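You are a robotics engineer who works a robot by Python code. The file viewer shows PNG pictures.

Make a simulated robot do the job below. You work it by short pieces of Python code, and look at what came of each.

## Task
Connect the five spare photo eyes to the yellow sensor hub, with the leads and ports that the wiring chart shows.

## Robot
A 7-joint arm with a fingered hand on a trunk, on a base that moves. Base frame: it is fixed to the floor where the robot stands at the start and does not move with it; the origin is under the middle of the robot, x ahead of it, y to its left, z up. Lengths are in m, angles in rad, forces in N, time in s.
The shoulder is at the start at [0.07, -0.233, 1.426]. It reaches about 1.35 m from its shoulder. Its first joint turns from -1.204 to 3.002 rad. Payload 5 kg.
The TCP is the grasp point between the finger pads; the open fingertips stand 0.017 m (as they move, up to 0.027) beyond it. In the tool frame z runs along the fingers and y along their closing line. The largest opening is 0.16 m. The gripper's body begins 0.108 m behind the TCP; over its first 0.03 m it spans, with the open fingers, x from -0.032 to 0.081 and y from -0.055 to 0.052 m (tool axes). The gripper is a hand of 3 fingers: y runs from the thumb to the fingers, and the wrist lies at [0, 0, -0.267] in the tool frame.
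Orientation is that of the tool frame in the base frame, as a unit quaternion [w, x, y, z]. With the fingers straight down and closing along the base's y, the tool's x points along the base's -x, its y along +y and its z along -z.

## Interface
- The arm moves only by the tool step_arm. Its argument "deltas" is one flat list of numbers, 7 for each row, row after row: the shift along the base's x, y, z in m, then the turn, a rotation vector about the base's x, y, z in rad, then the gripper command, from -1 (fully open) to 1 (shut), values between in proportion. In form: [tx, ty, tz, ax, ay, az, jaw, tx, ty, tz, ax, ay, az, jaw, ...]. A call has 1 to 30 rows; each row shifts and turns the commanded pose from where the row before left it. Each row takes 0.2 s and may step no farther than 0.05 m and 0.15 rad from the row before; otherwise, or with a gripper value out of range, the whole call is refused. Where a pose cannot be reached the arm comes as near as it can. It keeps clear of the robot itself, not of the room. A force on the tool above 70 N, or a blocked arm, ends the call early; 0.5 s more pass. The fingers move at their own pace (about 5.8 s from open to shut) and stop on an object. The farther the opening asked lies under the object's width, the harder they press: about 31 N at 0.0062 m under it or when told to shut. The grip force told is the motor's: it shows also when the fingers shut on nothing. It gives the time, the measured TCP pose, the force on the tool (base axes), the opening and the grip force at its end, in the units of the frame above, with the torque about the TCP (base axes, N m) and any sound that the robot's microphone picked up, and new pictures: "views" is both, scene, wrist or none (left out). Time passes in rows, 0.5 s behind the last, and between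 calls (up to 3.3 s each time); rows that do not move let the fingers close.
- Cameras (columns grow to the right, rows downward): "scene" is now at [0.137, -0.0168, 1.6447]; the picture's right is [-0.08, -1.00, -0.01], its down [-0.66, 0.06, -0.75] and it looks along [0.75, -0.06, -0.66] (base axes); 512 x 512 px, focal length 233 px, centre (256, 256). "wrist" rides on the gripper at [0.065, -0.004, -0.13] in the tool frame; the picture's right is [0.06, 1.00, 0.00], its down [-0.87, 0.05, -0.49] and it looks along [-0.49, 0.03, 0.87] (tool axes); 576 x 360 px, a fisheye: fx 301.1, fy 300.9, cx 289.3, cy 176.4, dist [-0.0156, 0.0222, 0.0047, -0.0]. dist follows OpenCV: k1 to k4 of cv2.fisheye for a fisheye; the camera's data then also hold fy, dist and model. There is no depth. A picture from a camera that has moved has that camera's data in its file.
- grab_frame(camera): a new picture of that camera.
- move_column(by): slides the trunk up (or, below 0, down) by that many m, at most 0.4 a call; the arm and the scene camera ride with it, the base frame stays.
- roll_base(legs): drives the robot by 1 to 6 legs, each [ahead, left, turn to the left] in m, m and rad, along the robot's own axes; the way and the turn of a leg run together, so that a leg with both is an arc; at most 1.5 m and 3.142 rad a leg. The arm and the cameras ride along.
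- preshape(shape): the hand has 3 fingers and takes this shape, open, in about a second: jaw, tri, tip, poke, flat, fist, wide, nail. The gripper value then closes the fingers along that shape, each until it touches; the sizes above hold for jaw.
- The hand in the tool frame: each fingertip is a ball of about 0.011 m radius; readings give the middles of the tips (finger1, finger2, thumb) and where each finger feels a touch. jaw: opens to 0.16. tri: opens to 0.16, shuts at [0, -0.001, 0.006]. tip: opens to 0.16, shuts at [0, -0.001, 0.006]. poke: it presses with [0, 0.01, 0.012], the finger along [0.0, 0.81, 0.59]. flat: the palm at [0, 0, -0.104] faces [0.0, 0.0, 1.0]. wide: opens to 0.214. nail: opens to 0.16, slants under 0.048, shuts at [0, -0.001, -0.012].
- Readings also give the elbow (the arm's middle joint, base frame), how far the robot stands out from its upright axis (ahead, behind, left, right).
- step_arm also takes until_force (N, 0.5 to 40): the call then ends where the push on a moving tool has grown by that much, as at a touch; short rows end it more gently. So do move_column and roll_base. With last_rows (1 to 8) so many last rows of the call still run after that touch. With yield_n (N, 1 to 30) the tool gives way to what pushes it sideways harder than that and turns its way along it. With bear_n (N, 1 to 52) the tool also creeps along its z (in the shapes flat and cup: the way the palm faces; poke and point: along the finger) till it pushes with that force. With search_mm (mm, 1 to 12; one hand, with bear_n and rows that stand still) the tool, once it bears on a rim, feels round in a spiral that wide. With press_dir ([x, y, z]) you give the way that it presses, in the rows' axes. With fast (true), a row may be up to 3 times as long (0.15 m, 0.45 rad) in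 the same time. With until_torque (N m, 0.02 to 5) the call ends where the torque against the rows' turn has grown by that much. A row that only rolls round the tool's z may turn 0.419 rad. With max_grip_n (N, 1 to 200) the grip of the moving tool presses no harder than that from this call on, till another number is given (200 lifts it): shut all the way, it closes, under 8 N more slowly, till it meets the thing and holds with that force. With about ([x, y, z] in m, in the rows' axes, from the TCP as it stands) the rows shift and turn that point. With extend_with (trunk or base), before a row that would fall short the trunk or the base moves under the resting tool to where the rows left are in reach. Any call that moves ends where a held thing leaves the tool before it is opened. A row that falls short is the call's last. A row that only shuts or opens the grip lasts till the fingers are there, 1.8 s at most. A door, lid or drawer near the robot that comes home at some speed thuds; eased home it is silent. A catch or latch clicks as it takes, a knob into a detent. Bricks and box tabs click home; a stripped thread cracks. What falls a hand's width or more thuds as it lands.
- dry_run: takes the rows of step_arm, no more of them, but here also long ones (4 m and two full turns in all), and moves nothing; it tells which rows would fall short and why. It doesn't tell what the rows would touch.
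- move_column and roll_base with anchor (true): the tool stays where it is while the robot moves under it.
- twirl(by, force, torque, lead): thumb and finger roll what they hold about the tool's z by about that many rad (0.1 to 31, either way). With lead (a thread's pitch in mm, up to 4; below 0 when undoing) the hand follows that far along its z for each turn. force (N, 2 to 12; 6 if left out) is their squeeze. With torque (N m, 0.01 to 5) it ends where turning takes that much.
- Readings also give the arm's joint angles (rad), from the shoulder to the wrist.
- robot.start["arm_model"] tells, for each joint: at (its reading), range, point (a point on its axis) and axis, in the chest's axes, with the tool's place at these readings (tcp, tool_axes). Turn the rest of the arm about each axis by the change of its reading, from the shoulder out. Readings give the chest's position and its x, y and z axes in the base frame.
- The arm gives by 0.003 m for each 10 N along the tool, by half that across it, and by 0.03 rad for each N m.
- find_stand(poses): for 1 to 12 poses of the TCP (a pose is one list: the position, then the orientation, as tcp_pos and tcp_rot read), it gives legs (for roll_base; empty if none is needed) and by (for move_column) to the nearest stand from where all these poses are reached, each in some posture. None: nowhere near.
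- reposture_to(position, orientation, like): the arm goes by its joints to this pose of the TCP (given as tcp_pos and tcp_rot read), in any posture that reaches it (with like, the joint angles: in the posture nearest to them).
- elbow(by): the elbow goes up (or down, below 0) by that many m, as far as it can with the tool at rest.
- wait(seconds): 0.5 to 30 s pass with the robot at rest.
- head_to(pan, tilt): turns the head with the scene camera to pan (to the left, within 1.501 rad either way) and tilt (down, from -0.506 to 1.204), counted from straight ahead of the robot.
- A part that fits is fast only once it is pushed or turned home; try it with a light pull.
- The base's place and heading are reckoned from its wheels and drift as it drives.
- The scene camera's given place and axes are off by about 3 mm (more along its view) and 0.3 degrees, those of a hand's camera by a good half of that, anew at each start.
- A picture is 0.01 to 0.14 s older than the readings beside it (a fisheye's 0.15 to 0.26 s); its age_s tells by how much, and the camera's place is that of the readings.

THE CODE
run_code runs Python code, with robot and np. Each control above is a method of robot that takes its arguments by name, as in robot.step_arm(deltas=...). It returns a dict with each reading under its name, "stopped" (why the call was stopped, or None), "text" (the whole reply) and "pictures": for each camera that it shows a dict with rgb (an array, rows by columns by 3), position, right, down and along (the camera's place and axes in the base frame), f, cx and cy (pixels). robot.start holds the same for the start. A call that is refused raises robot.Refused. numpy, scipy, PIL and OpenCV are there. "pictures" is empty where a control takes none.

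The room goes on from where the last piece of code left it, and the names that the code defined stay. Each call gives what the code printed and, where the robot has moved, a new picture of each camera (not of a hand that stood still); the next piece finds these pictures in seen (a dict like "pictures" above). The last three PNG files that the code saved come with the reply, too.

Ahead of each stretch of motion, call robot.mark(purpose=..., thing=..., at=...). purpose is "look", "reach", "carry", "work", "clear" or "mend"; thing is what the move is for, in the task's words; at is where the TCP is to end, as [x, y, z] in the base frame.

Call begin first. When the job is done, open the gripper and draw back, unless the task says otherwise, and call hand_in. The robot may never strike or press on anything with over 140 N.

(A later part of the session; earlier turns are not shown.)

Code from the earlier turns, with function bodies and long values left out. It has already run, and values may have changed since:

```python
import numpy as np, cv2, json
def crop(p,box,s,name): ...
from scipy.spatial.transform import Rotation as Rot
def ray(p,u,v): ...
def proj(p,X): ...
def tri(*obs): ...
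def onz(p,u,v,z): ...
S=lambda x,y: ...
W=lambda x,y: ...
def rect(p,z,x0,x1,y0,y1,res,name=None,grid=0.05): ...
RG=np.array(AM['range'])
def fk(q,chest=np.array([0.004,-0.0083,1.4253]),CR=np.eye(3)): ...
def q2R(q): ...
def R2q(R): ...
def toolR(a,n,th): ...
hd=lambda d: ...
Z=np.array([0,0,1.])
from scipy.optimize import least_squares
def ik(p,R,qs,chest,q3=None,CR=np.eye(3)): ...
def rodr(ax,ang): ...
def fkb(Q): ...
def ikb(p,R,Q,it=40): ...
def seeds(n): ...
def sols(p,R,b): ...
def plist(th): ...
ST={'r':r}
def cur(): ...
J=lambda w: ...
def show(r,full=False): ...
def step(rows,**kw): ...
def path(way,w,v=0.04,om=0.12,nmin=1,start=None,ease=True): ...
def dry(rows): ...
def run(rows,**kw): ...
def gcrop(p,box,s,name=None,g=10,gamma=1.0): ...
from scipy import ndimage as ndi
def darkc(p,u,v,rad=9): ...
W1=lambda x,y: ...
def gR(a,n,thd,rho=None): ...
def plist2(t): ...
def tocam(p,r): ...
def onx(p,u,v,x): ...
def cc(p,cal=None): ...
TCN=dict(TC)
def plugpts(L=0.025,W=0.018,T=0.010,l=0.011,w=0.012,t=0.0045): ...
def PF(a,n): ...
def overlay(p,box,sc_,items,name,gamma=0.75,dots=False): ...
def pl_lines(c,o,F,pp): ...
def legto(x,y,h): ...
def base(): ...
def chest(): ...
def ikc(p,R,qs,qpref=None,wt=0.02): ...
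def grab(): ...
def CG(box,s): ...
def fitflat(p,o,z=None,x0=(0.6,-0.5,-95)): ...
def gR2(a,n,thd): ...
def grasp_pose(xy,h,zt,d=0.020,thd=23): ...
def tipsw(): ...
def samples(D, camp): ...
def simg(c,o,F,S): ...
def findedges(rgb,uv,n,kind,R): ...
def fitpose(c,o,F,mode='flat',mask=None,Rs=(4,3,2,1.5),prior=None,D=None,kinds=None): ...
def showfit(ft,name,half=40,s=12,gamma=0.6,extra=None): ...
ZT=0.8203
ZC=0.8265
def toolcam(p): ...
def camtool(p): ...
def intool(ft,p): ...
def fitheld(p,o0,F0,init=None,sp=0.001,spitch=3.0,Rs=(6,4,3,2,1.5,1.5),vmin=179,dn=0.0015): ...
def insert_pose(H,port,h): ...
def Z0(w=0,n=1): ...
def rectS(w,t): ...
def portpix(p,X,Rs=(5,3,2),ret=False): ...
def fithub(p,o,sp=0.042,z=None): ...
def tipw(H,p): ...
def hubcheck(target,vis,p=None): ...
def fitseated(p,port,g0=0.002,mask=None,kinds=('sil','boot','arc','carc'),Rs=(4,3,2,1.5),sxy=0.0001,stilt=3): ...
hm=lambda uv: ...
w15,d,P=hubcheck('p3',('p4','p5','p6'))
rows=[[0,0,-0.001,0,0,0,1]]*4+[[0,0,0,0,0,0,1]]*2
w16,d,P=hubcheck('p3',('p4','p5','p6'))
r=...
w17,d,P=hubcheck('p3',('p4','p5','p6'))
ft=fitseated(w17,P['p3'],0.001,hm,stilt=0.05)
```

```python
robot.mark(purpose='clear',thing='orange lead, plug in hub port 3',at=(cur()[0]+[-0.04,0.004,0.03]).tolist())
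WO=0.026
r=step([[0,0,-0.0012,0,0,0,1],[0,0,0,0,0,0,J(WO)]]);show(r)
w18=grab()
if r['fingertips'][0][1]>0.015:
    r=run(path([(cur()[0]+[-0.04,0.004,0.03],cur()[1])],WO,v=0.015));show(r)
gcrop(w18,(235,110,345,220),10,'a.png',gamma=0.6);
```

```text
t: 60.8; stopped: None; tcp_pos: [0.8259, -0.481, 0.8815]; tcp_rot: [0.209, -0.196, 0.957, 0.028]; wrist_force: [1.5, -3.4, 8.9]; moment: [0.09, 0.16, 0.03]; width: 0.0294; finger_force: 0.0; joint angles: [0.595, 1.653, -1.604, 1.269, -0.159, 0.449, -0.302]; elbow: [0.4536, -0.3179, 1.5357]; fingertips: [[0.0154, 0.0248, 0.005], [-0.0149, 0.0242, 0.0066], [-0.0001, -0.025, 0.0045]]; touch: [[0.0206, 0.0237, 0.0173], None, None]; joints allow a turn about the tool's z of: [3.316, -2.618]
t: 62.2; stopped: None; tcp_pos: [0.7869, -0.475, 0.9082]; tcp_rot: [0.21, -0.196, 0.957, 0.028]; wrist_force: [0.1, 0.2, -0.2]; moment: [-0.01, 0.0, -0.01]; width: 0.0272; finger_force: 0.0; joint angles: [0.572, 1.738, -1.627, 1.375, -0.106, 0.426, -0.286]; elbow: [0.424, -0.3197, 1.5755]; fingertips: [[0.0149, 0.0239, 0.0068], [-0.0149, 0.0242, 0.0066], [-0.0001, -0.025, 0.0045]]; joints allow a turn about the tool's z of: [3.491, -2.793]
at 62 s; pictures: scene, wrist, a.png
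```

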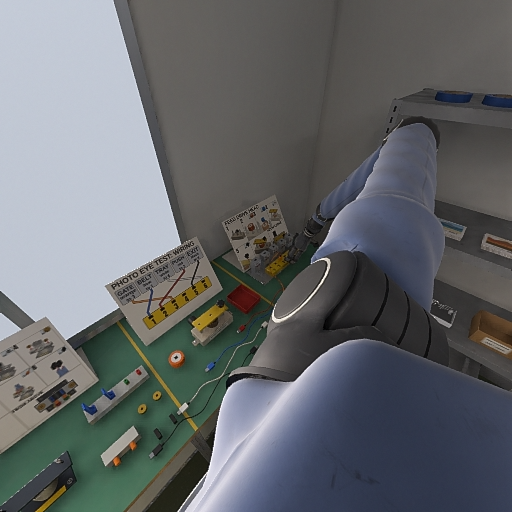

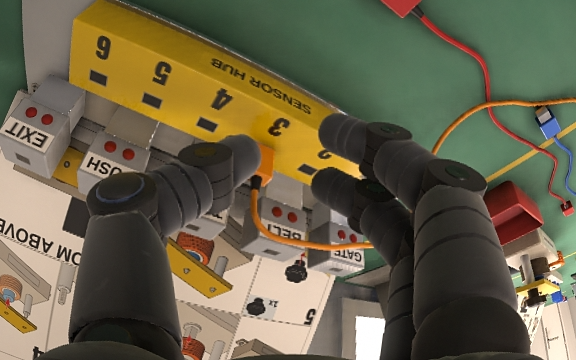

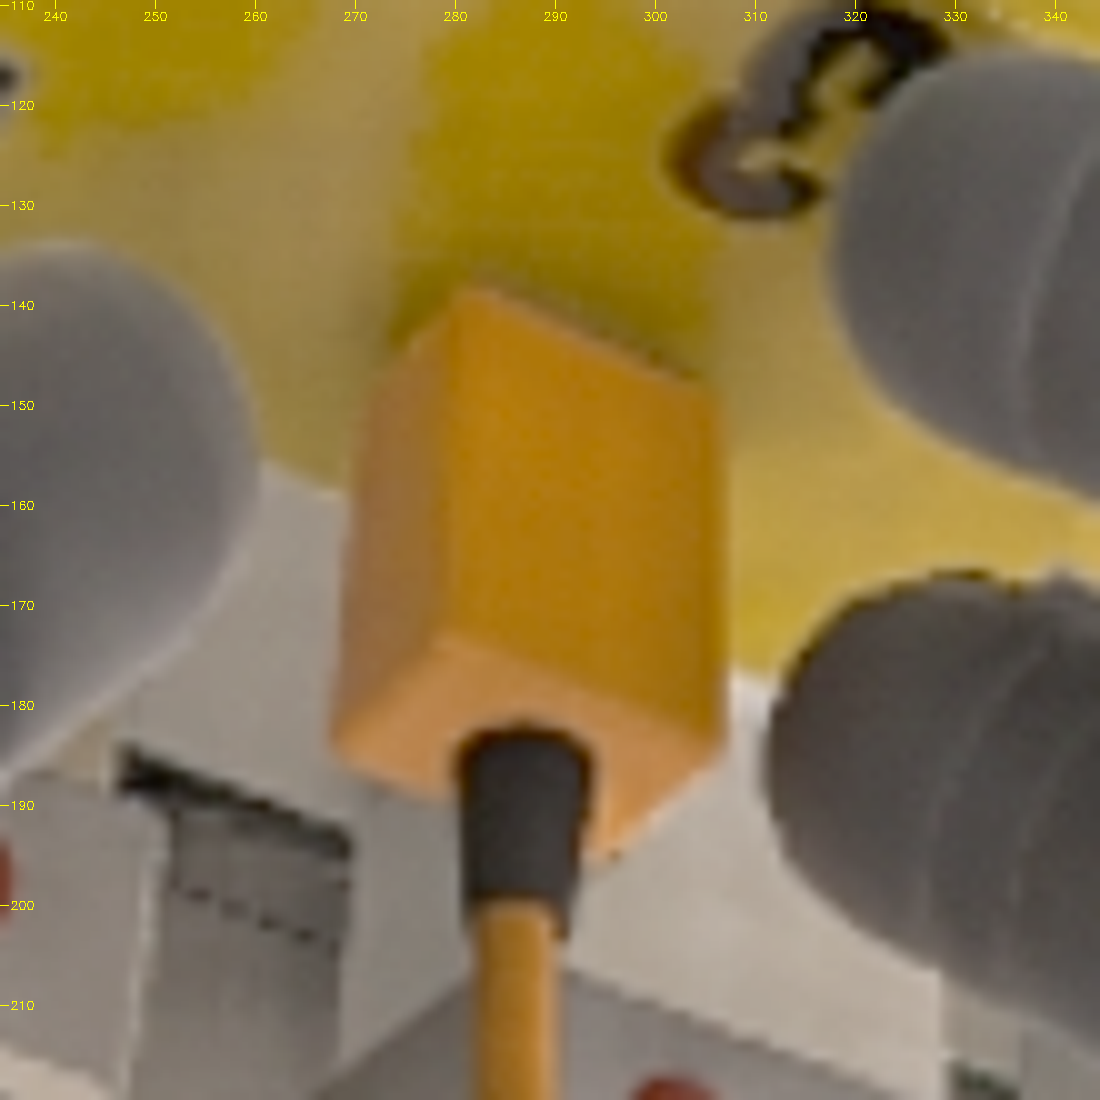

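```python
_,d,P=hubcheck('p3',('p4','p5','p6'),w18)
ft=fitseated(w18,P['p3'],0.0);ft=fitseated(w18,P['p3'],0.0,stilt=0.05)
s2=seen['scene'];print(s2['position']);crop(s2,(180,220,330,370),7,'a.png')
w19=grab();gcrop(w19,(400,0,576,260),4,'b.png',g=20);
for n,g in dict(EXIT=[0.888,-0.6506,0.902],BELT=[0.912,-0.429,0.902],GATE=[0.92,-0.355,0.902]).items():
    print(n,proj(cc(w19),g))
gcrop(w19,(230,170,400,290),7,'c.png');
```

```text
hub [  0.8362  -0.4954   0.8558 174.0791] 0.1 tip-port mm [-0.4  0.9 -8.6] rot [-0.3  0.3 -0.2]
shoulder-port mm [0.2 0.1 1.1] roll,pitch,yaw [ 0.4  1.5 -0.8] rms 0.45 80
shoulder-port mm [0.1 0.4 0.8] roll,pitch,yaw [ 0.   0.1 -0.4] rms 0.51 79
[0.3727 0.3856 1.7465]
EXIT [ 20.9508 160.428 ]
BELT [269.3263 253.5833]
GATE [334.4983 270.8954]
at 62 s; pictures: a.png, b.png, c.png
```

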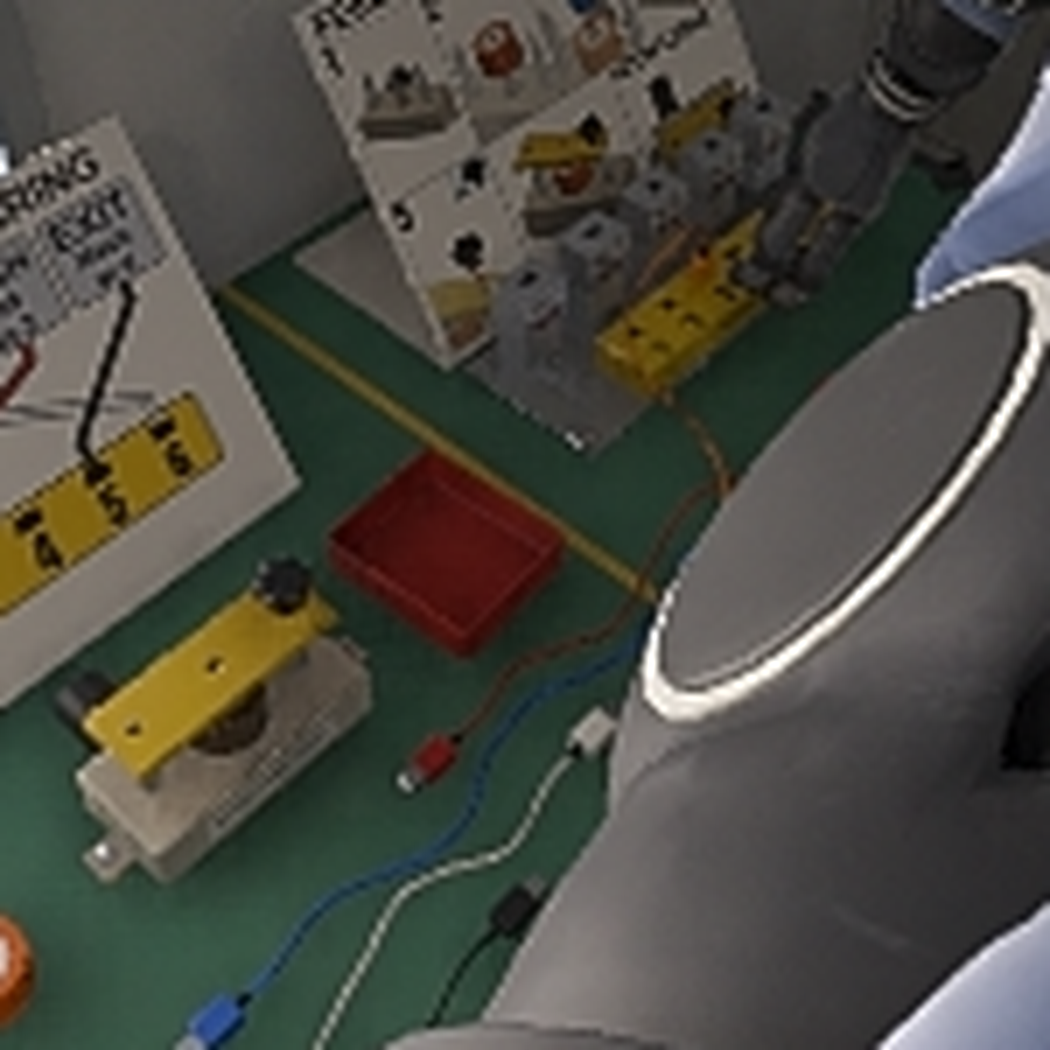

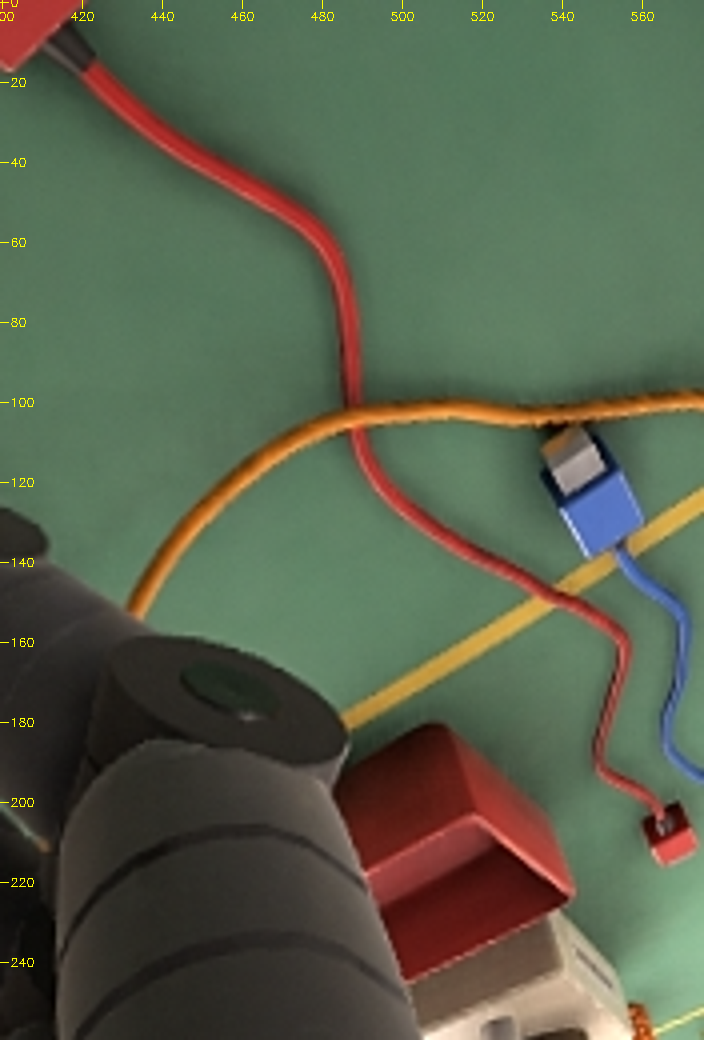

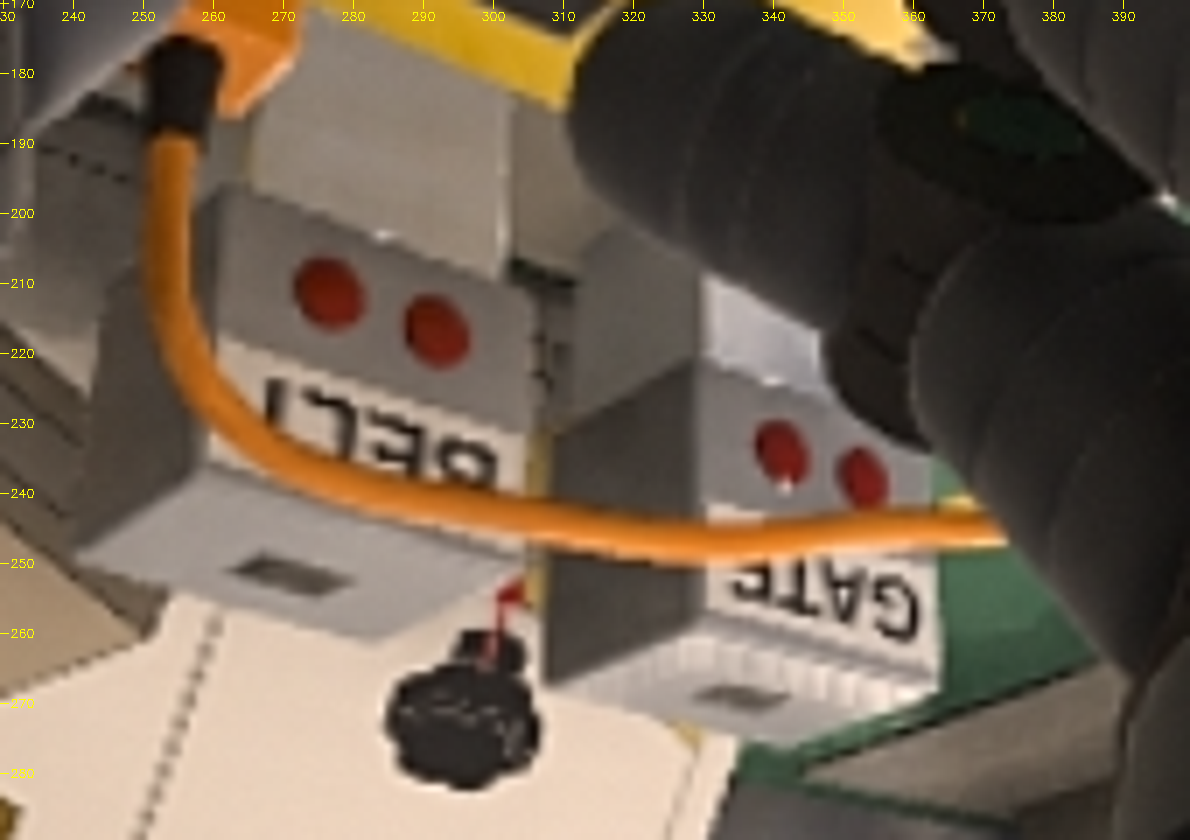

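```python
c=cc(w19);print([onz(c,u,v,ZT+0.002) for u,v in((510,101),(540,103),(575,99.5))])
pg,Rg=grasp_pose([0.625,-0.185],105,ZT,thd=22)
pre=pg+[0,0,0.08]
rows=path([(pre,Rg)],WO)
print(len(rows),dry(np.r_[rows,[[0,0,-0.08,0,0,0,J(WO)]]]))
for h_ in (95,105,120,135):
    p_,R_=grasp_pose([0.625,-0.185],h_,ZT,thd=22);q,e=ikc(p_,R_,np.array([0.6,1.5,-1.5,1.2,-0.4,1.2,1.2]),wt=0.002);print(h_,q.round(2),round(e,3))
```

```text
[array([ 0.7122, -0.3103,  0.8223]), array([ 0.693 , -0.2817,  0.8223]), array([ 0.6638, -0.2514,  0.8223])]
17 every row is in reach
fingertips at the last pose, as now bent (base frame): [[0.641, -0.189, 0.858], [0.654, -0.198, 0.832], [0.605, -0.212, 0.829]]
95 [ 0.28  1.41 -1.53  1.14 -0.36  1.46  1.17] 0.0
105 [ 0.87  1.34 -2.23  1.09 -0.4   1.51  1.02] 0.0
120 [ 1.06  1.11 -2.57  0.95 -1.04  1.58  0.27] 0.022
135 [ 1.08  1.01 -2.57  0.9  -1.47  1.39 -0.2 ] 0.085
at 62 s; pictures: scene, wrist
```

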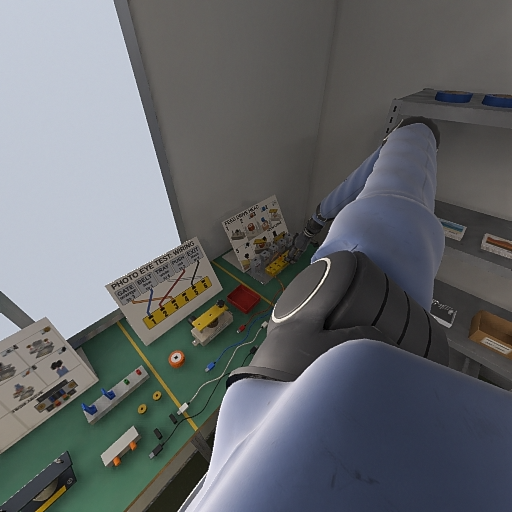

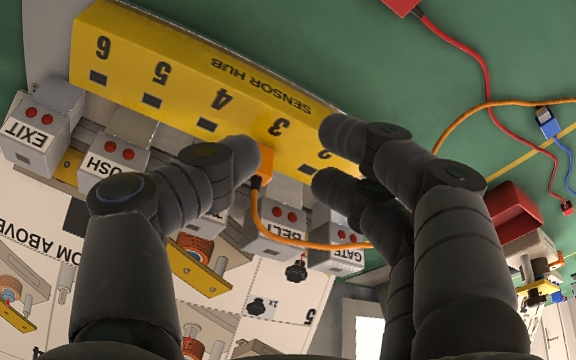

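```python
pg,Rg=grasp_pose([0.63,-0.21],110,ZT,thd=35)
pre=pg+[0,0,0.085]
rows=path([(pre,Rg)],WO)
print(len(rows),dry(rows))
robot.mark(purpose='reach',thing='orange lead, second plug',at=pre.tolist())
r=run(np.r_[rows,Z0(WO)]);show(r)
w20=grab();gcrop(w20,(0,0,576,360),2,'a.png',g=50);
```

```text
15 every row is in reach
fingertips at the last pose, as now bent (base frame): [[0.644, -0.207, 0.939], [0.659, -0.22, 0.917], [0.612, -0.239, 0.914]]
t: 66.6; stopped: None; tcp_pos: [0.6345, -0.2304, 0.9243]; tcp_rot: [-0.319, 0.372, 0.804, 0.338]; wrist_force: [-0.5, -0.3, -1.1]; moment: [0.05, 0.02, 0.0]; width: 0.0271; finger_force: 0.0; joint angles: [0.48, 1.532, -1.396, 1.274, -1.251, 1.058, 0.471]; elbow: [0.4934, -0.3087, 1.4829]; fingertips: [[0.0149, 0.0239, 0.0068], [-0.0149, 0.0242, 0.0066], [-0.0001, -0.025, 0.0045]]; joints allow a turn about the tool's z of: [2.618, -3.491]
at 67 s; pictures: scene, wrist, a.png
```

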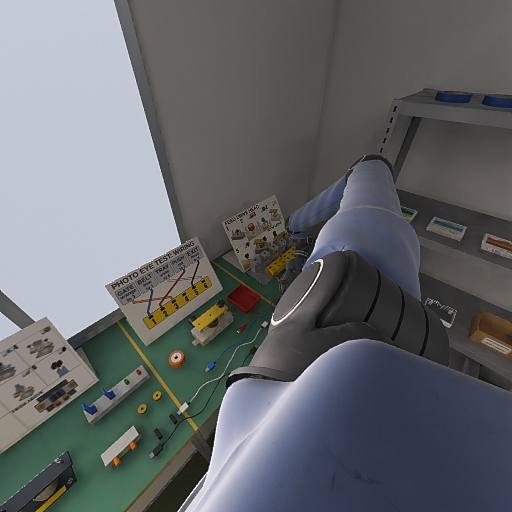

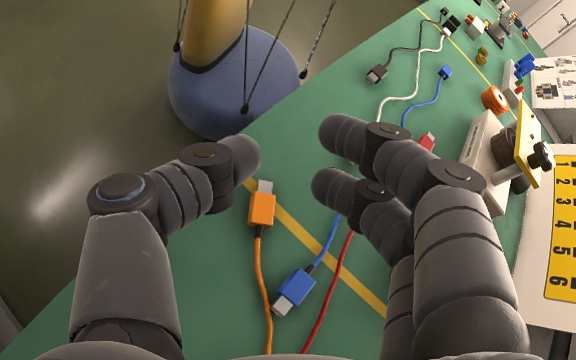

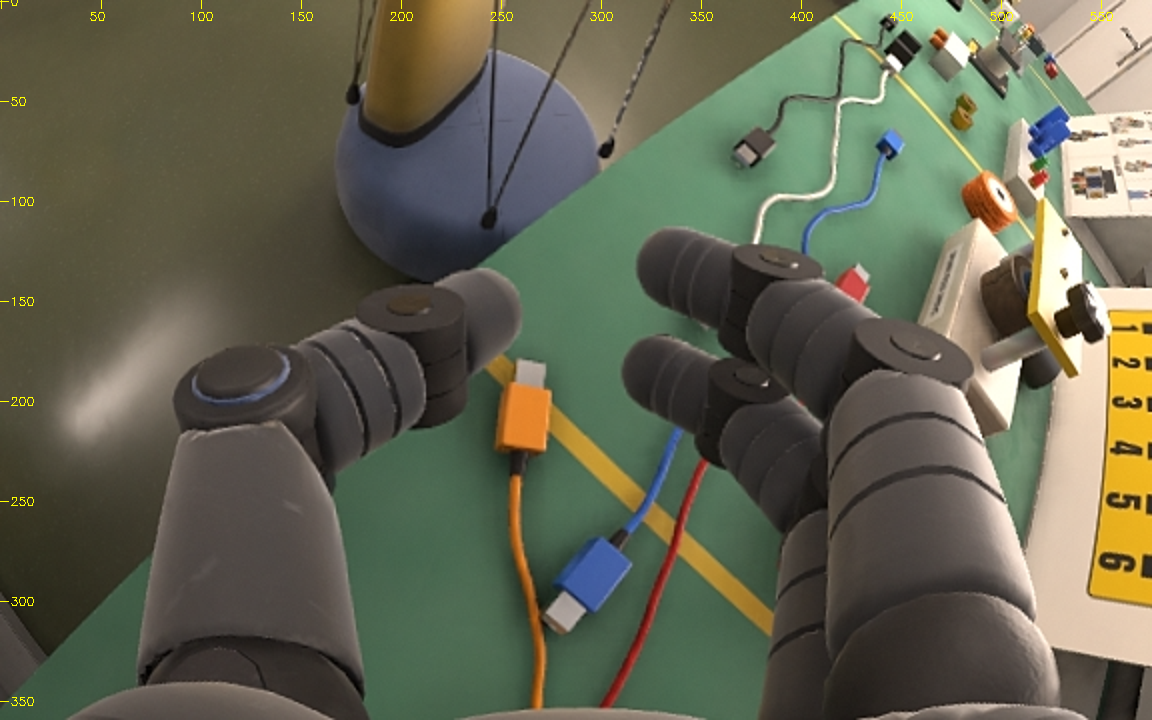

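```python
hdg=lambda F:float(np.degrees(np.arctan2(F[1,0],F[0,0])))
def locate(p,tipuv,bootuv,mode='flat',mask=None):
    c=cc(p);a=onz(c,*tipuv,ZC+0.004);b=onz(c,*bootuv,ZC+0.002);d=(a-b)[:2];h=np.degrees(np.arctan2(d[1],d[0]))
    o=np.r_[(0.75*a+0.25*b)[:2],ZC]
    ft=fitpose(c,o,PF(hd(h),Z),'flat',mask=mask);f2=fitpose(c,ft['o'],ft['F'],'flatz',mask=mask,Rs=(2,1.5))
    print('len',np.linalg.norm(d).round(4),ft['o'],round(hdg(ft['F']),1),ft['rms'],'| free z',f2['o'],round(hdg(f2['F']),1),f2['rms'])
    return ft if mode=='flat' else f2
ft=locate(w20,(265.5,180),(257.5,237));showfit(ft,'a.png')
fb=locate(w20,(277,312),(313,265))
# hand's collision balls in the tool frame at about the grasp opening
HB={'tDIP':([0,-0.031,-0.024],0.0135),'tMCP':([0,-0.054,-0.062],0.017),'tCMC':([0,-0.04,-0.115],0.02),'f2DIP':([-0.015,0.034,-0.021],0.0125),'f2PIP':([-0.015,0.048,-0.058],0.014),'f2MCP':([-0.015,0.036,-0.11],0.016),'palmA':([-0.028,-0.05,-0.112],0.005),'palmB':([-0.028,0.047,-0.112],0.005),'wrist':([0,0,-0.267],0.05)}
def hb(p,R):
    for n,(c,rad) in HB.items():
        X=p+R@c;print(' ',n,X[:2].round(3),'clear over bench',round(X[2]-rad-ZT,4))
pg,Rg=grasp_pose(ft['o'][:2],hdg(ft['F']),ZT,d=0.0205,thd=22);hb(pg,Rg)
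print(dry(path([(pg+[0,0,0.035],Rg),(pg,Rg)],WO)))
print(ikc(pg,Rg,np.array(r['joint angles']),wt=0.002))
```

```text
len 0.0473 [ 0.6368 -0.2048  0.8265] 119.3 0.51 | free z [ 0.6371 -0.2022  0.8205] 119.4 0.46
len 0.0486 [ 0.6997 -0.2627  0.8265] -96.4 0.41 | free z [ 0.7007 -0.262   0.8237] -96.2 0.35
  tDIP [ 0.632 -0.263] clear over bench 0.0044
  tMCP [ 0.631 -0.307] clear over bench 0.0068
  tCMC [ 0.665 -0.343] clear over bench 0.028
  f2DIP [ 0.688 -0.227] clear over bench 0.0136
  f2PIP [ 0.714 -0.25 ] clear over bench 0.0304
  f2MCP [ 0.728 -0.299] clear over bench 0.0432
  palmA [ 0.669 -0.35 ] clear over bench 0.0142
  palmB [ 0.743 -0.296] clear over bench 0.0475
  wrist [ 0.761 -0.447] clear over bench 0.0671
would fall short: row 3 (row 3: joint 3 at its end (1 is at the shoulder); short by 0.021 m and 0.087 rad; another posture of the arm reaches the last pose; with extend_with the robot looks for a place from which the rows are in reach)
fingertips at the last pose, as now bent (base frame): [[0.653, -0.205, 0.859], [0.668, -0.21, 0.833], [0.624, -0.236, 0.83]]
(array([ 1.0507,  1.123 , -2.5656,  0.9147, -0.8875,  1.6177,  0.413 ]), np.float64(0.04978930164545525))
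at 67 s; pictures: scene, wrist, a.png
```

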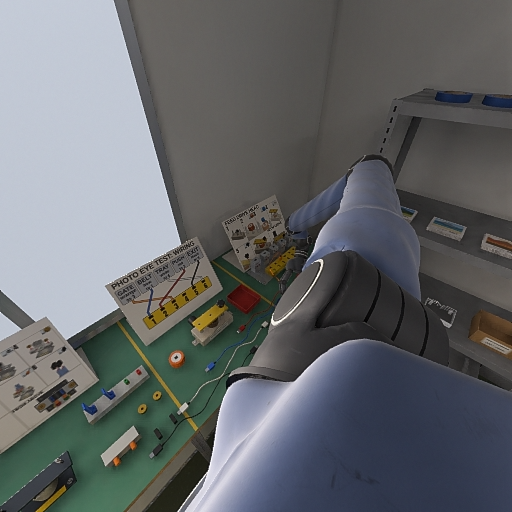

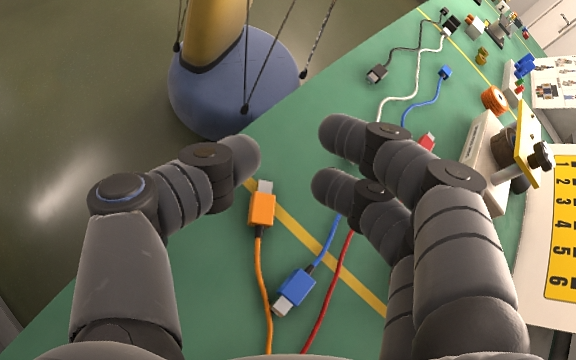

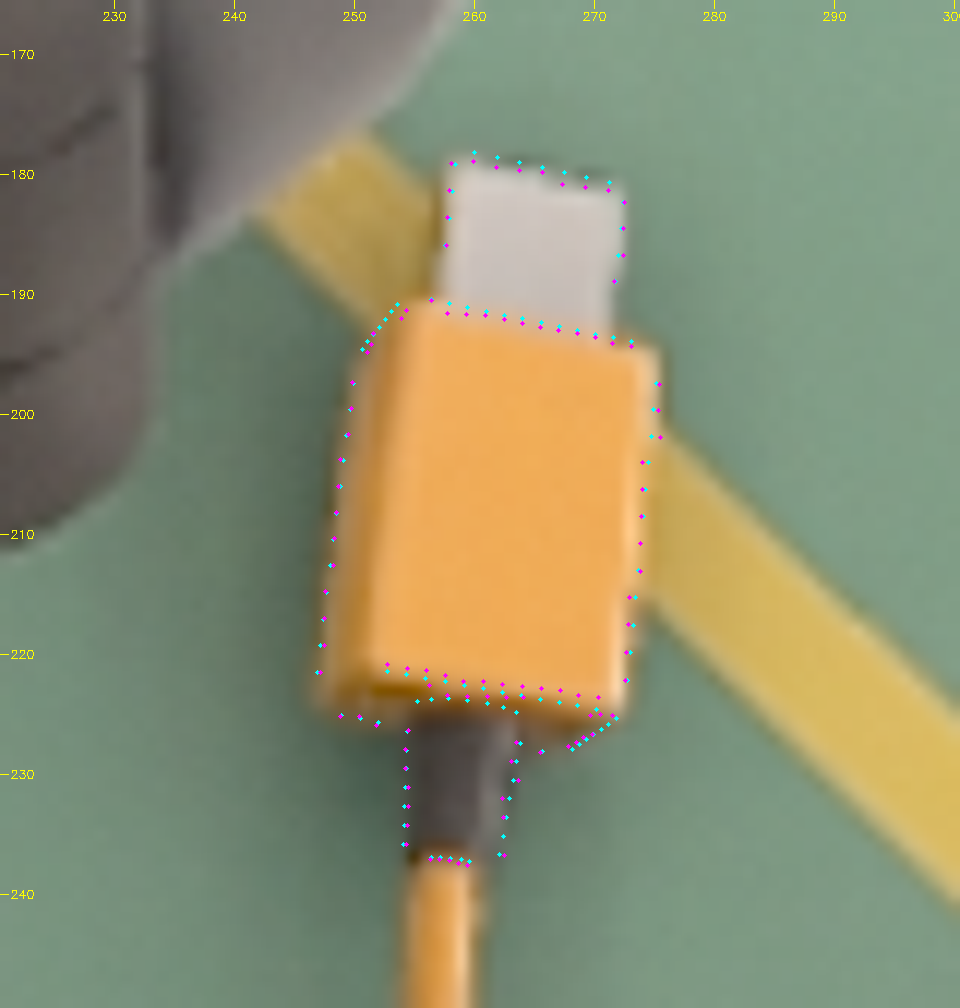

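```python
def best(p,R,db=(0,0,0,0),qs=None):
    ch,CR=chest();ch=ch+[db[0],db[1],db[3]];CR=Rot.from_rotvec([0,0,db[2]]).as_matrix()@CR
    qs=np.array(ST['r']['joint angles']) if qs is None else np.array(qs);mid=RG.mean(1);hw=(RG[:,1]-RG[:,0])/2
    def f(q):
        a,B,_=fk(q,ch,CR);return np.r_[(a-p-[0,0,0.007])*5,Rot.from_matrix(B@R.T).as_rotvec(),0.01*((q-mid)/hw)**4]
    s=least_squares(f,np.clip(qs,RG[:,0]+1e-3,RG[:,1]-1e-3),bounds=(RG[:,0],RG[:,1]));q=s.x
    return q.round(2),round(float(np.linalg.norm(s.fun[:6])),3),round(float(np.minimum(q-RG[:,0],RG[:,1]-q).min()),2),fk(q,ch,CR)[2][3].round(2)
prd,Rrd=grasp_pose([0.7035,-0.4627],-96.3,ZT,thd=22)
for db in [(0,0,0,-0.06),(0,0,0,-0.12),(0,0,0,-0.2),(0,-0.06,0,0),(0,-0.1,0,0),(0,-0.14,0,0),(0,-0.06,-0.15,0),(0,0,-0.25,0),(0,-0.1,-0.15,0)]:
    print(db,best(pg,Rg,db),best(prd,Rrd,db,[0.36,1.39,-1.48,1.46,-1.17,-1.15,-1.16])[1:3])
```

```text
(0, 0, 0, -0.06) (array([ 1.2 ,  1.19, -2.57,  0.99, -1.44,  1.49, -0.04]), 0.089, 0.0, array([ 0.65, -0.24,  1.35])) (0.003, 0.0)
(0, 0, 0, -0.12) (array([ 1.43,  1.34, -2.57,  1.15, -1.47,  1.32,  0.08]), 0.122, 0.0, array([ 0.6 , -0.28,  1.35])) (0.113, 0.0)
(0, 0, 0, -0.2) (array([-0.98,  1.97, -0.53,  1.4 ,  0.11,  1.58,  1.33]), 0.0, 0.17, array([ 0.63, -0.26,  1.41])) (0.017, 0.0)
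(0, -0.06, 0, 0) (array([ 1.1 ,  1.14, -2.49,  1.05, -1.06,  1.49,  0.34]), 0.0, 0.08, array([ 0.66, -0.29,  1.38])) (0.008, 0.0)
(0, -0.1, 0, 0) (array([ 1.04,  1.2 , -2.28,  1.14, -1.13,  1.35,  0.38]), 0.0, 0.29, array([ 0.64, -0.34,  1.39])) (0.074, 0.0)
(0, -0.14, 0, 0) (array([ 0.95,  1.25, -2.08,  1.24, -1.12,  1.24,  0.49]), 0.0, 0.35, array([ 0.61, -0.4 ,  1.39])) (0.134, 0.0)
(0, -0.06, -0.15, 0) (array([ 1.19,  0.96, -2.57,  0.98, -1.21,  1.51,  0.23]), 0.012, 0.0, array([ 0.65, -0.28,  1.37])) (0.045, 0.0)
(0, 0, -0.25, 0) (array([ 1.22,  0.9 , -2.57,  0.89, -1.26,  1.48,  0.19]), 0.134, 0.0, array([ 0.61, -0.24,  1.37])) (0.0, 0.32)
(0, -0.1, -0.15, 0) (array([ 1.19,  1.02, -2.43,  1.11, -1.14,  1.38,  0.4 ]), 0.0, 0.14, array([ 0.62, -0.34,  1.38])) (0.108, 0.0)
at 67 s; pictures: none, as the robot has not moved
```

```python
robot.mark(purpose='reach',thing='orange lead, second plug',at=pg.tolist())
r=robot.roll_base(legs=[legto(0.269,0.35,0.146)],anchor=True);ST['r']=r;show(r);print(r['robot x, y, heading'],r['chest position'])
w21=grab();ft=fitpose(cc(w21),ft['o'],ft['F'],'flat',Rs=(8,5,3,2,1.5));print(ft['o'],hdg(ft['F']),ft['rms'])
pg,Rg=grasp_pose(ft['o'][:2],hdg(ft['F']),ZT,d=0.0205,thd=22)
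print(dry(path([(pg+[0,0,0.035],Rg),(pg,Rg)],WO)))
showfit(ft,'a.png');
```

```text
t: 69.4; stopped: None; tcp_pos: [0.6322, -0.2297, 0.9243]; tcp_rot: [-0.318, 0.372, 0.804, 0.338]; wrist_force: [-0.4, -0.1, 0.3]; moment: [-0.03, 0.01, 0.01]; width: 0.0271; finger_force: 0.1; joint angles: [0.436, 1.611, -1.386, 1.599, -0.864, 0.951, 0.892]; elbow: [0.4713, -0.4198, 1.5203]; fingertips: [[0.0149, 0.0239, 0.0068], [-0.0149, 0.0242, 0.0066], [-0.0001, -0.025, 0.0045]]
[0.2718, 0.3562, 0.149] [0.2743, 0.3447, 1.5271]
[ 0.6365 -0.2066  0.8265] 119.29042113350621 0.5
every row is in reach
fingertips at the last pose, as now bent (base frame): [[0.655, -0.208, 0.858], [0.67, -0.212, 0.833], [0.626, -0.238, 0.829]]
at 69 s; pictures: scene, wrist, a.png
```

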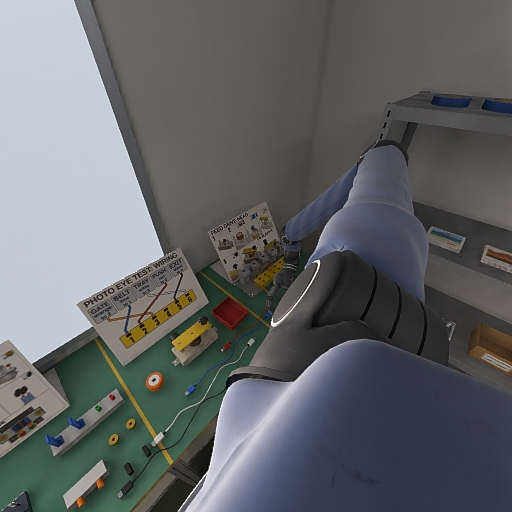

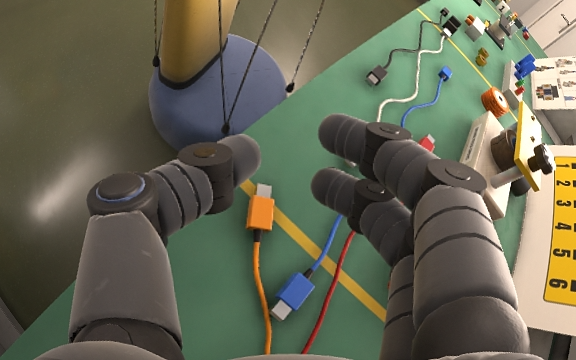

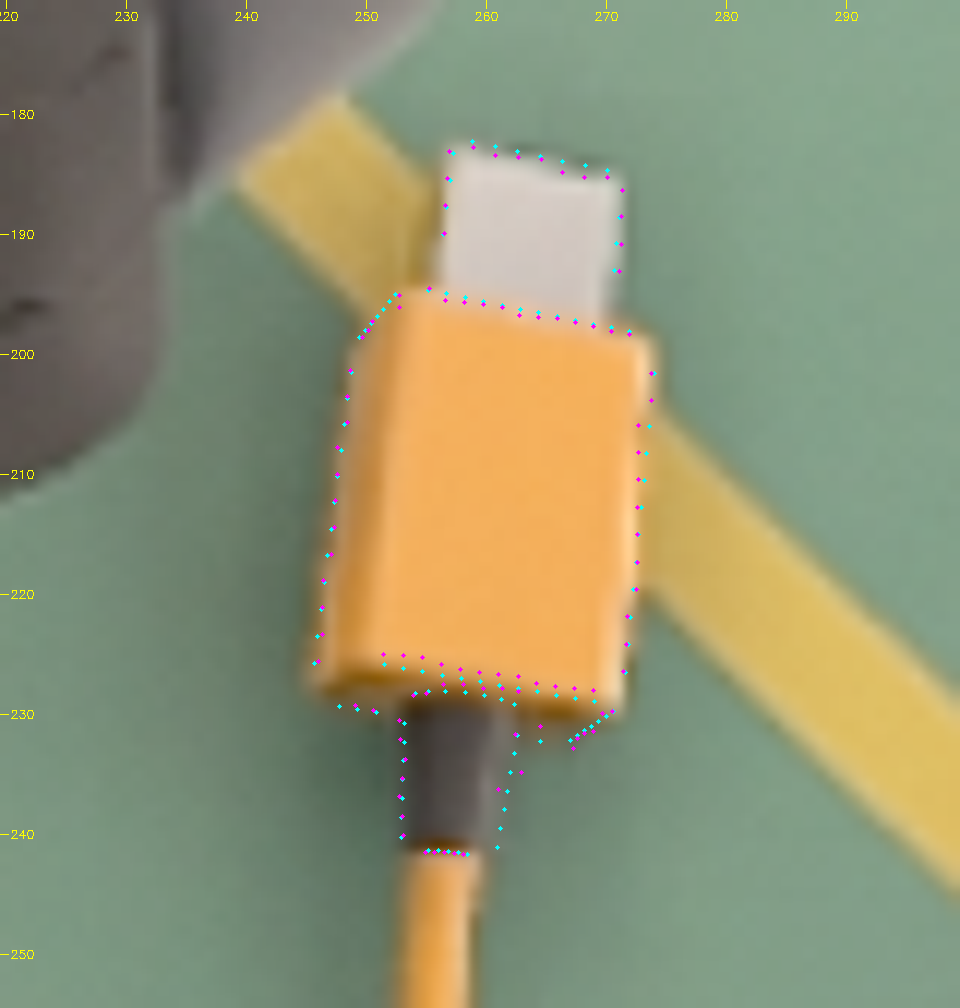

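```python
def fingermask(p=None):
    c=cc(TCN);tp=np.array(ST['r']['fingertips']);B=[]
    for t,d,rad in zip(tp,([0,0.016,-0.028],[0,0.016,-0.028],[0,-0.01,-0.029]),(0.0108,0.0108,0.012)):
        for s in (0,0.33,0.66,1):
            X=t+s*np.array(d);B.append((proj(c,X),rad*301/np.linalg.norm(X-c['position'])+2))
    return lambda uv:np.all([np.linalg.norm(uv-a,axis=1)>b for a,b in B],axis=0)
r=run(np.r_[path([(pg+[0,0,0.032],Rg)],WO,v=0.015,om=0.06),Z0(WO)]);show(r)
w22=grab();ft=fitpose(cc(w22),ft['o'],ft['F'],'flat',Rs=(7,5,3,2,1.5),mask=fingermask());print(ft['o'],hdg(ft['F']),ft['rms'])
f2=fitpose(cc(w22),ft['o'],ft['F'],'flatz',Rs=(2,1.5),mask=fingermask());print(f2['o'],hdg(f2['F']),f2['rms'])
showfit(f2,'a.png');
```

```text
t: 71.5; stopped: None; tcp_pos: [0.6471, -0.2296, 0.8708]; tcp_rot: [-0.419, 0.288, 0.775, 0.376]; wrist_force: [0.0, -0.2, 0.0]; moment: [-0.01, 0.01, 0.01]; width: 0.0271; finger_force: 0.1; joint angles: [0.883, 1.26, -1.943, 1.148, -1.438, 1.213, 0.208]; elbow: [0.6001, -0.3606, 1.3891]; fingertips: [[0.0149, 0.0239, 0.0068], [-0.0149, 0.0242, 0.0066], [-0.0001, -0.025, 0.0045]]; joints allow a turn about the tool's z of: [2.793, -3.665]
[ 0.6364 -0.2077  0.8265] 118.9632564014611 0.52
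[ 0.6359 -0.2062  0.8248] 119.18101735104106 0.59
at 71 s; pictures: scene, wrist, a.png
```

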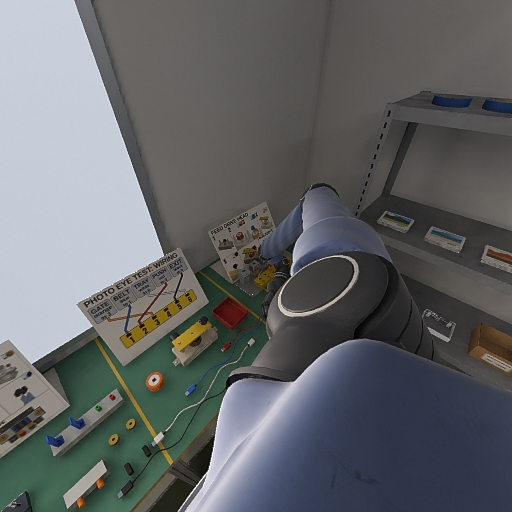

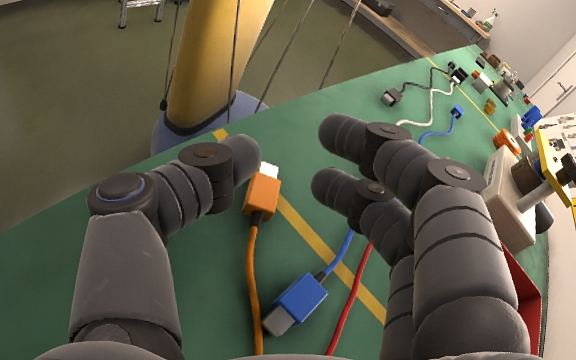

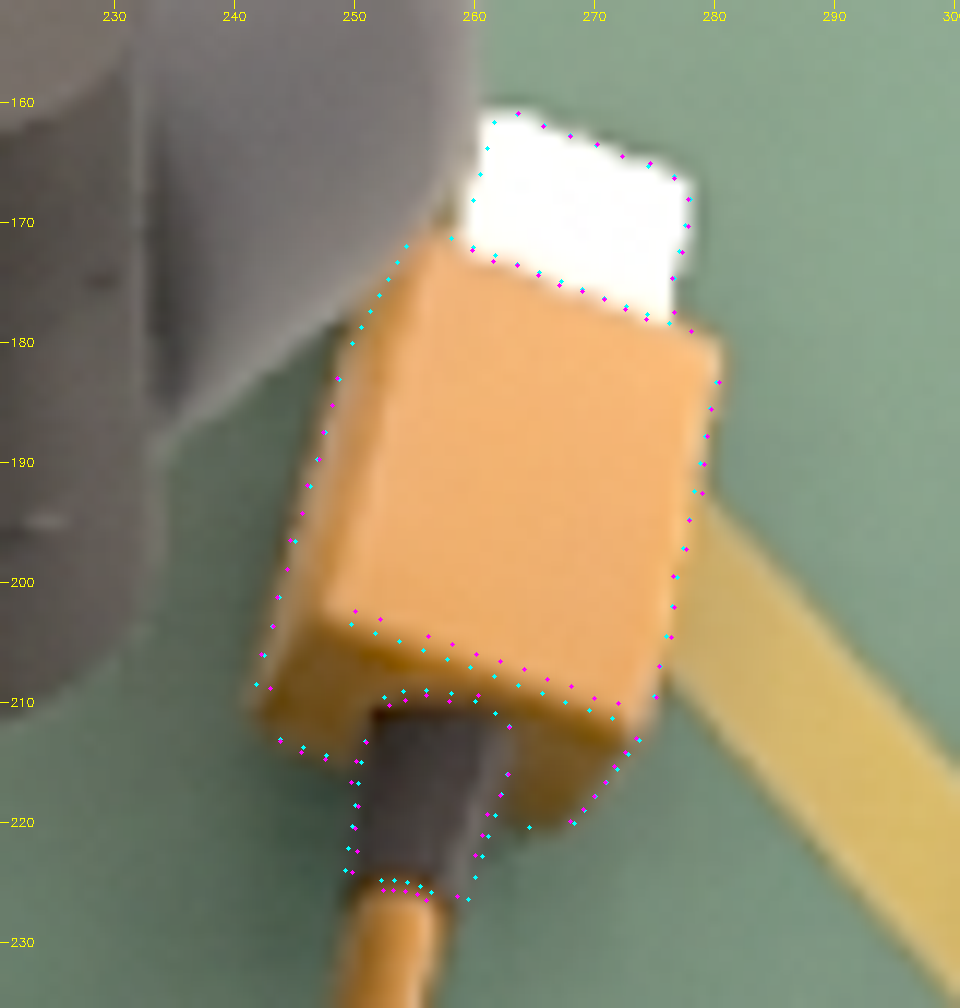

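```python
def findedges(rgb,uv,n,kind,R):
    im=ndi.gaussian_filter(rgb.astype(float),(0.4,0.4,0));ss=np.arange(-R-2,R+2.01,0.125)
    X=uv[:,None]+n[:,None]*ss[None,:,None]
    pr=np.stack([ndi.map_coordinates(im[...,k],[X[...,1],X[...,0]],order=3,mode='nearest') for k in range(3)],-1)
    g=np.linalg.norm(pr[:,20:-12]-pr[:,12:-20],axis=2);lum=pr.sum(2)
    rg=(lum[:,16:-16]-np.maximum(lum[:,2:-30],lum[:,30:-2]))/1.5;k=kind=='ridge'
    if k.any() and np.median(rg[k].max(1))*1.5>0.5*np.median(abs(lum[k,0]-lum[k,-1])): g[k]=rg[k]
    s2=ss[16:-16]
    i=(g*np.exp(-(s2/(2*R))**2)).argmax(1);st=g[np.arange(len(g)),i]
    return uv+n*s2[i][:,None],np.clip(st/ETH,0,1)*(i>0)*(i<len(s2)-1)
ETH=12
def descend(ft,p,d=0.0205,thd=22,dh=0,w=0.019,go=True):
    zt=ft['o'][2]-0.0064
    pg,Rg=grasp_pose(ft['o'][:2],hdg(ft['F']),zt,d=d,thd=thd)
    rows=path([(pg+[0,0,0.016],Rg),(pg+[0,0,0.006],Rg)],w,v=0.005,start=camtool(p),ease=False)
    rows=np.r_[rows,[[0,0,-0.001,0,0,0,J(w)]]*11]
    t=dry(rows)
    if 'every row' not in t or not go: print(t);return None
    r=step(rows,until_force=4);show(r);return r
def atgrasp(ft):
    p=grab();f=fitpose(cc(p),ft['o'],ft['F'],'flatz',Rs=(7,5,3,2,1.5),mask=fingermask());o0,F0=intool(f,p)
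    print(f['o'],round(hdg(f['F']),1),f['rms'],'tips in plug frame',(1e3*(np.array(ST['r']['fingertips'])-o0)@F0).round(1).tolist())
    showfit(f,'a.png');return p,f,o0,F0
if descend(f2,w22): w23,ft,o0,F0=atgrasp(f2)
```

```text
t: 74.3; stopped: stopped in row 12: the force on the tool changed by as much as was asked; the commanded pose now lies on the row's line, as far along as the tool got; tcp_pos: [0.6451, -0.2277, 0.8414]; tcp_rot: [-0.419, 0.286, 0.774, 0.38]; wrist_force: [0.4, 0.1, -0.4]; moment: [0.0, 0.01, 0.02]; width: 0.0183; finger_force: 0.0; joint angles: [0.955, 1.208, -2.14, 1.124, -1.246, 1.306, 0.3]; elbow: [0.6253, -0.3459, 1.3768]; fingertips: [[0.0153, 0.0201, 0.0069], [-0.0148, 0.0202, 0.0051], [0.0005, -0.0208, 0.0049]]; joints allow a turn about the tool's z of: [2.793, -3.84]; stopped in row 12: the force on the tool changed by as much as was asked; the commanded pose now lies on the row's line, as far along as the tool got
[ 0.6368 -0.2067  0.827 ] 119.1 0.39 tips in plug frame [[-8.4, 11.1, 33.3], [-20.5, 22.0, 7.9], [-19.9, -21.8, 7.1]]
at 74 s; pictures: scene, wrist, a.png
```

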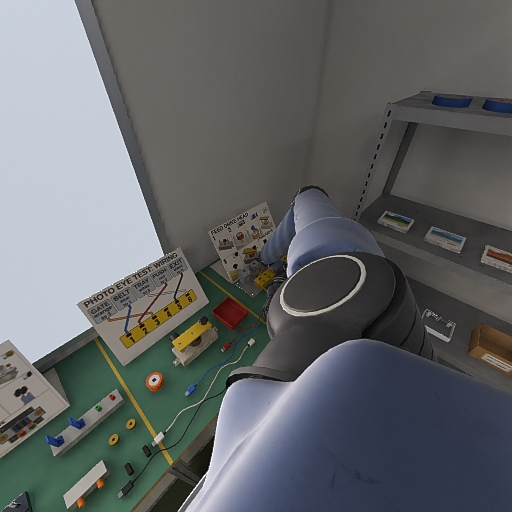

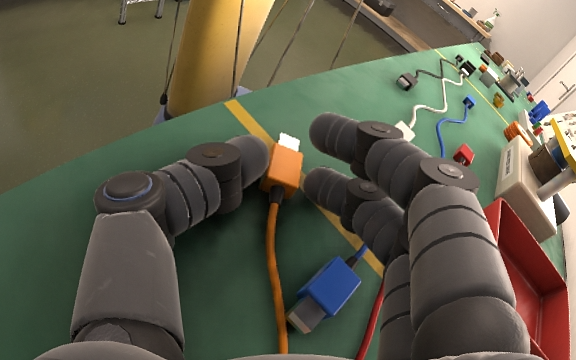

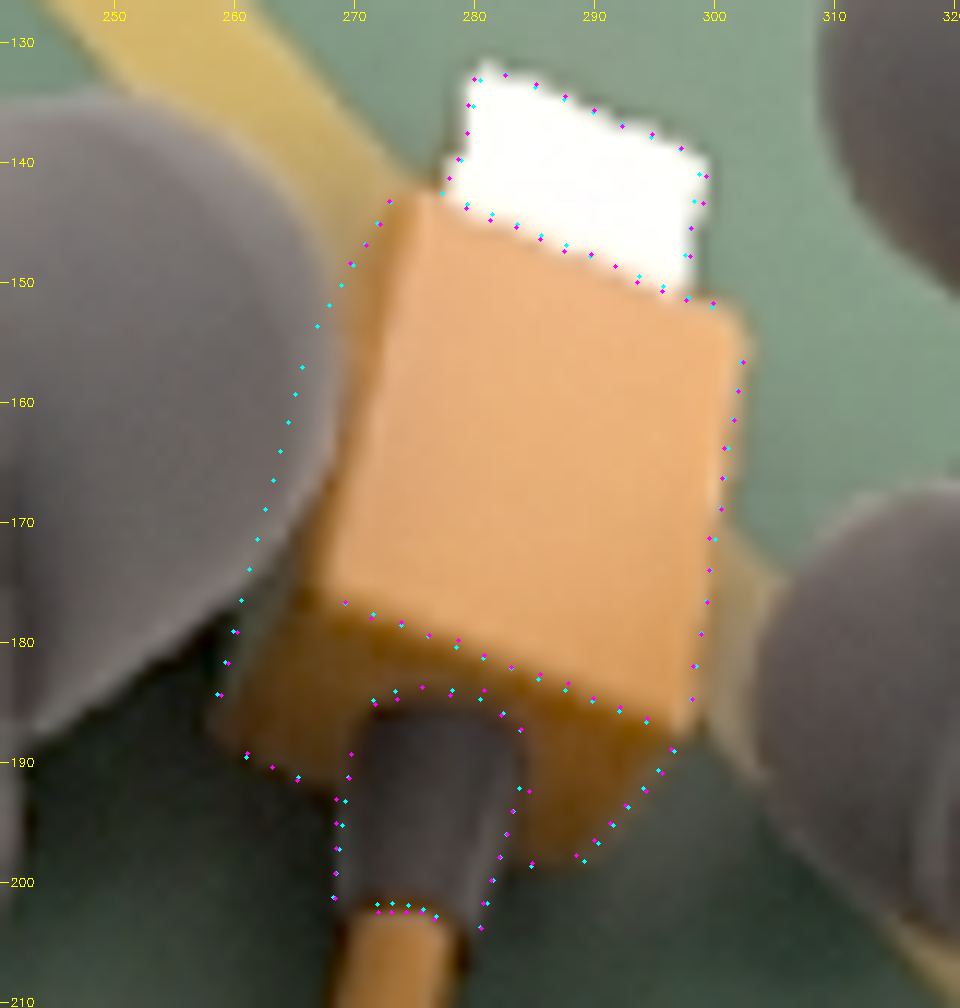

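```python
def pinch(dz=-0.0014,dxy=(0,0)):
    r=step([[dxy[0],dxy[1],dz,0,0,0,J(0.019)],[0,0,0,0,0,0,1]],max_grip_n=18);print(r['wrist_force'],r['finger_force'],r['fingertips'])
    r=step([[0,0,-0.001,0,0,0,1],[0,0,0,0,0,0,1],[0,0,0,0,0,0,1]],max_grip_n=200);show(r);return r
def held(): 
    r=ST['r'];t=r.get('touch');return bool(t and t[1] and t[2]) and r['fingertips'][1][1]-r['fingertips'][2][1]>0.026
r=pinch()
if held():
    robot.mark(purpose='carry',thing='orange lead, second plug, to the GATE photo eye',at=[0.907,-0.362,0.94])
    r=step([[0,0,0.004,0,0,0,1],[0,0,0.008,0,0,0,1],[0.002,-0.002,0.012,0,0,0,1],[0.003,-0.003,0.01,0,0,0,1]]);show(r)
    w24=grab();H=fitheld(w24,o0,F0,sp=0.0004);showfit(H,'a.png')
```

```text
[-0.6, -0.7, 1.7] 9.9 [[0.015, 0.0013, 0.0029], [-0.0157, 0.0171, 0.0068], [0.0003, -0.0144, 0.0042]]
t: 77.0; stopped: None; tcp_pos: [0.6445, -0.2296, 0.8381]; tcp_rot: [-0.418, 0.285, 0.774, 0.381]; wrist_force: [-1.5, 1.8, 6.0]; moment: [0.15, -0.1, 0.02]; width: 0.0066; finger_force: 31.3; joint angles: [0.951, 1.203, -2.147, 1.117, -1.243, 1.316, 0.291]; elbow: [0.6236, -0.3456, 1.3765]; mean force: [-0.82, 0.29, 6.39]; fingertips: [[0.0144, -0.0015, 0.0015], [-0.0149, 0.0182, 0.0072], [0.0, -0.0126, 0.0031]]; touch: [None, [-0.0138, 0.0121, 0.0089], [-0.0016, -0.0053, 0.004]]; joints allow a turn about the tool's z of: [2.793, -3.84]
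t: 78.2; stopped: None; tcp_pos: [0.6496, -0.2324, 0.8734]; tcp_rot: [-0.418, 0.287, 0.774, 0.379]; wrist_force: [-0.2, 0.1, 0.5]; moment: [0.01, -0.04, 0.0]; width: 0.0049; finger_force: 14.3; joint angles: [1.065, 1.257, -2.211, 1.194, -1.246, 1.293, 0.328]; elbow: [0.6185, -0.3624, 1.4082]; fingertips: [[0.0152, 0.0009, 0.0021], [-0.0155, 0.0163, 0.0072], [0.0001, -0.0152, 0.004]]; touch: [None, [-0.0123, 0.01, 0.0058], [-0.0035, -0.0074, 0.0045]]; joints allow a turn about the tool's z of: [2.793, -3.665]
rms 0.31 50 roll,pitch,yaw [-6.3  0.8 -0.8] sd [0.7 0.6 0.4] rear shift [-0.   2.8  0.7] tip [-0.0031  0.0027  0.0377]
 fingertips in plug frame [[-15.2, -12.5, 26.5], [-19.5, 15.4, 6.3], [-20.1, -19.9, 6.2]]
at 78 s; pictures: scene, wrist, a.png
```

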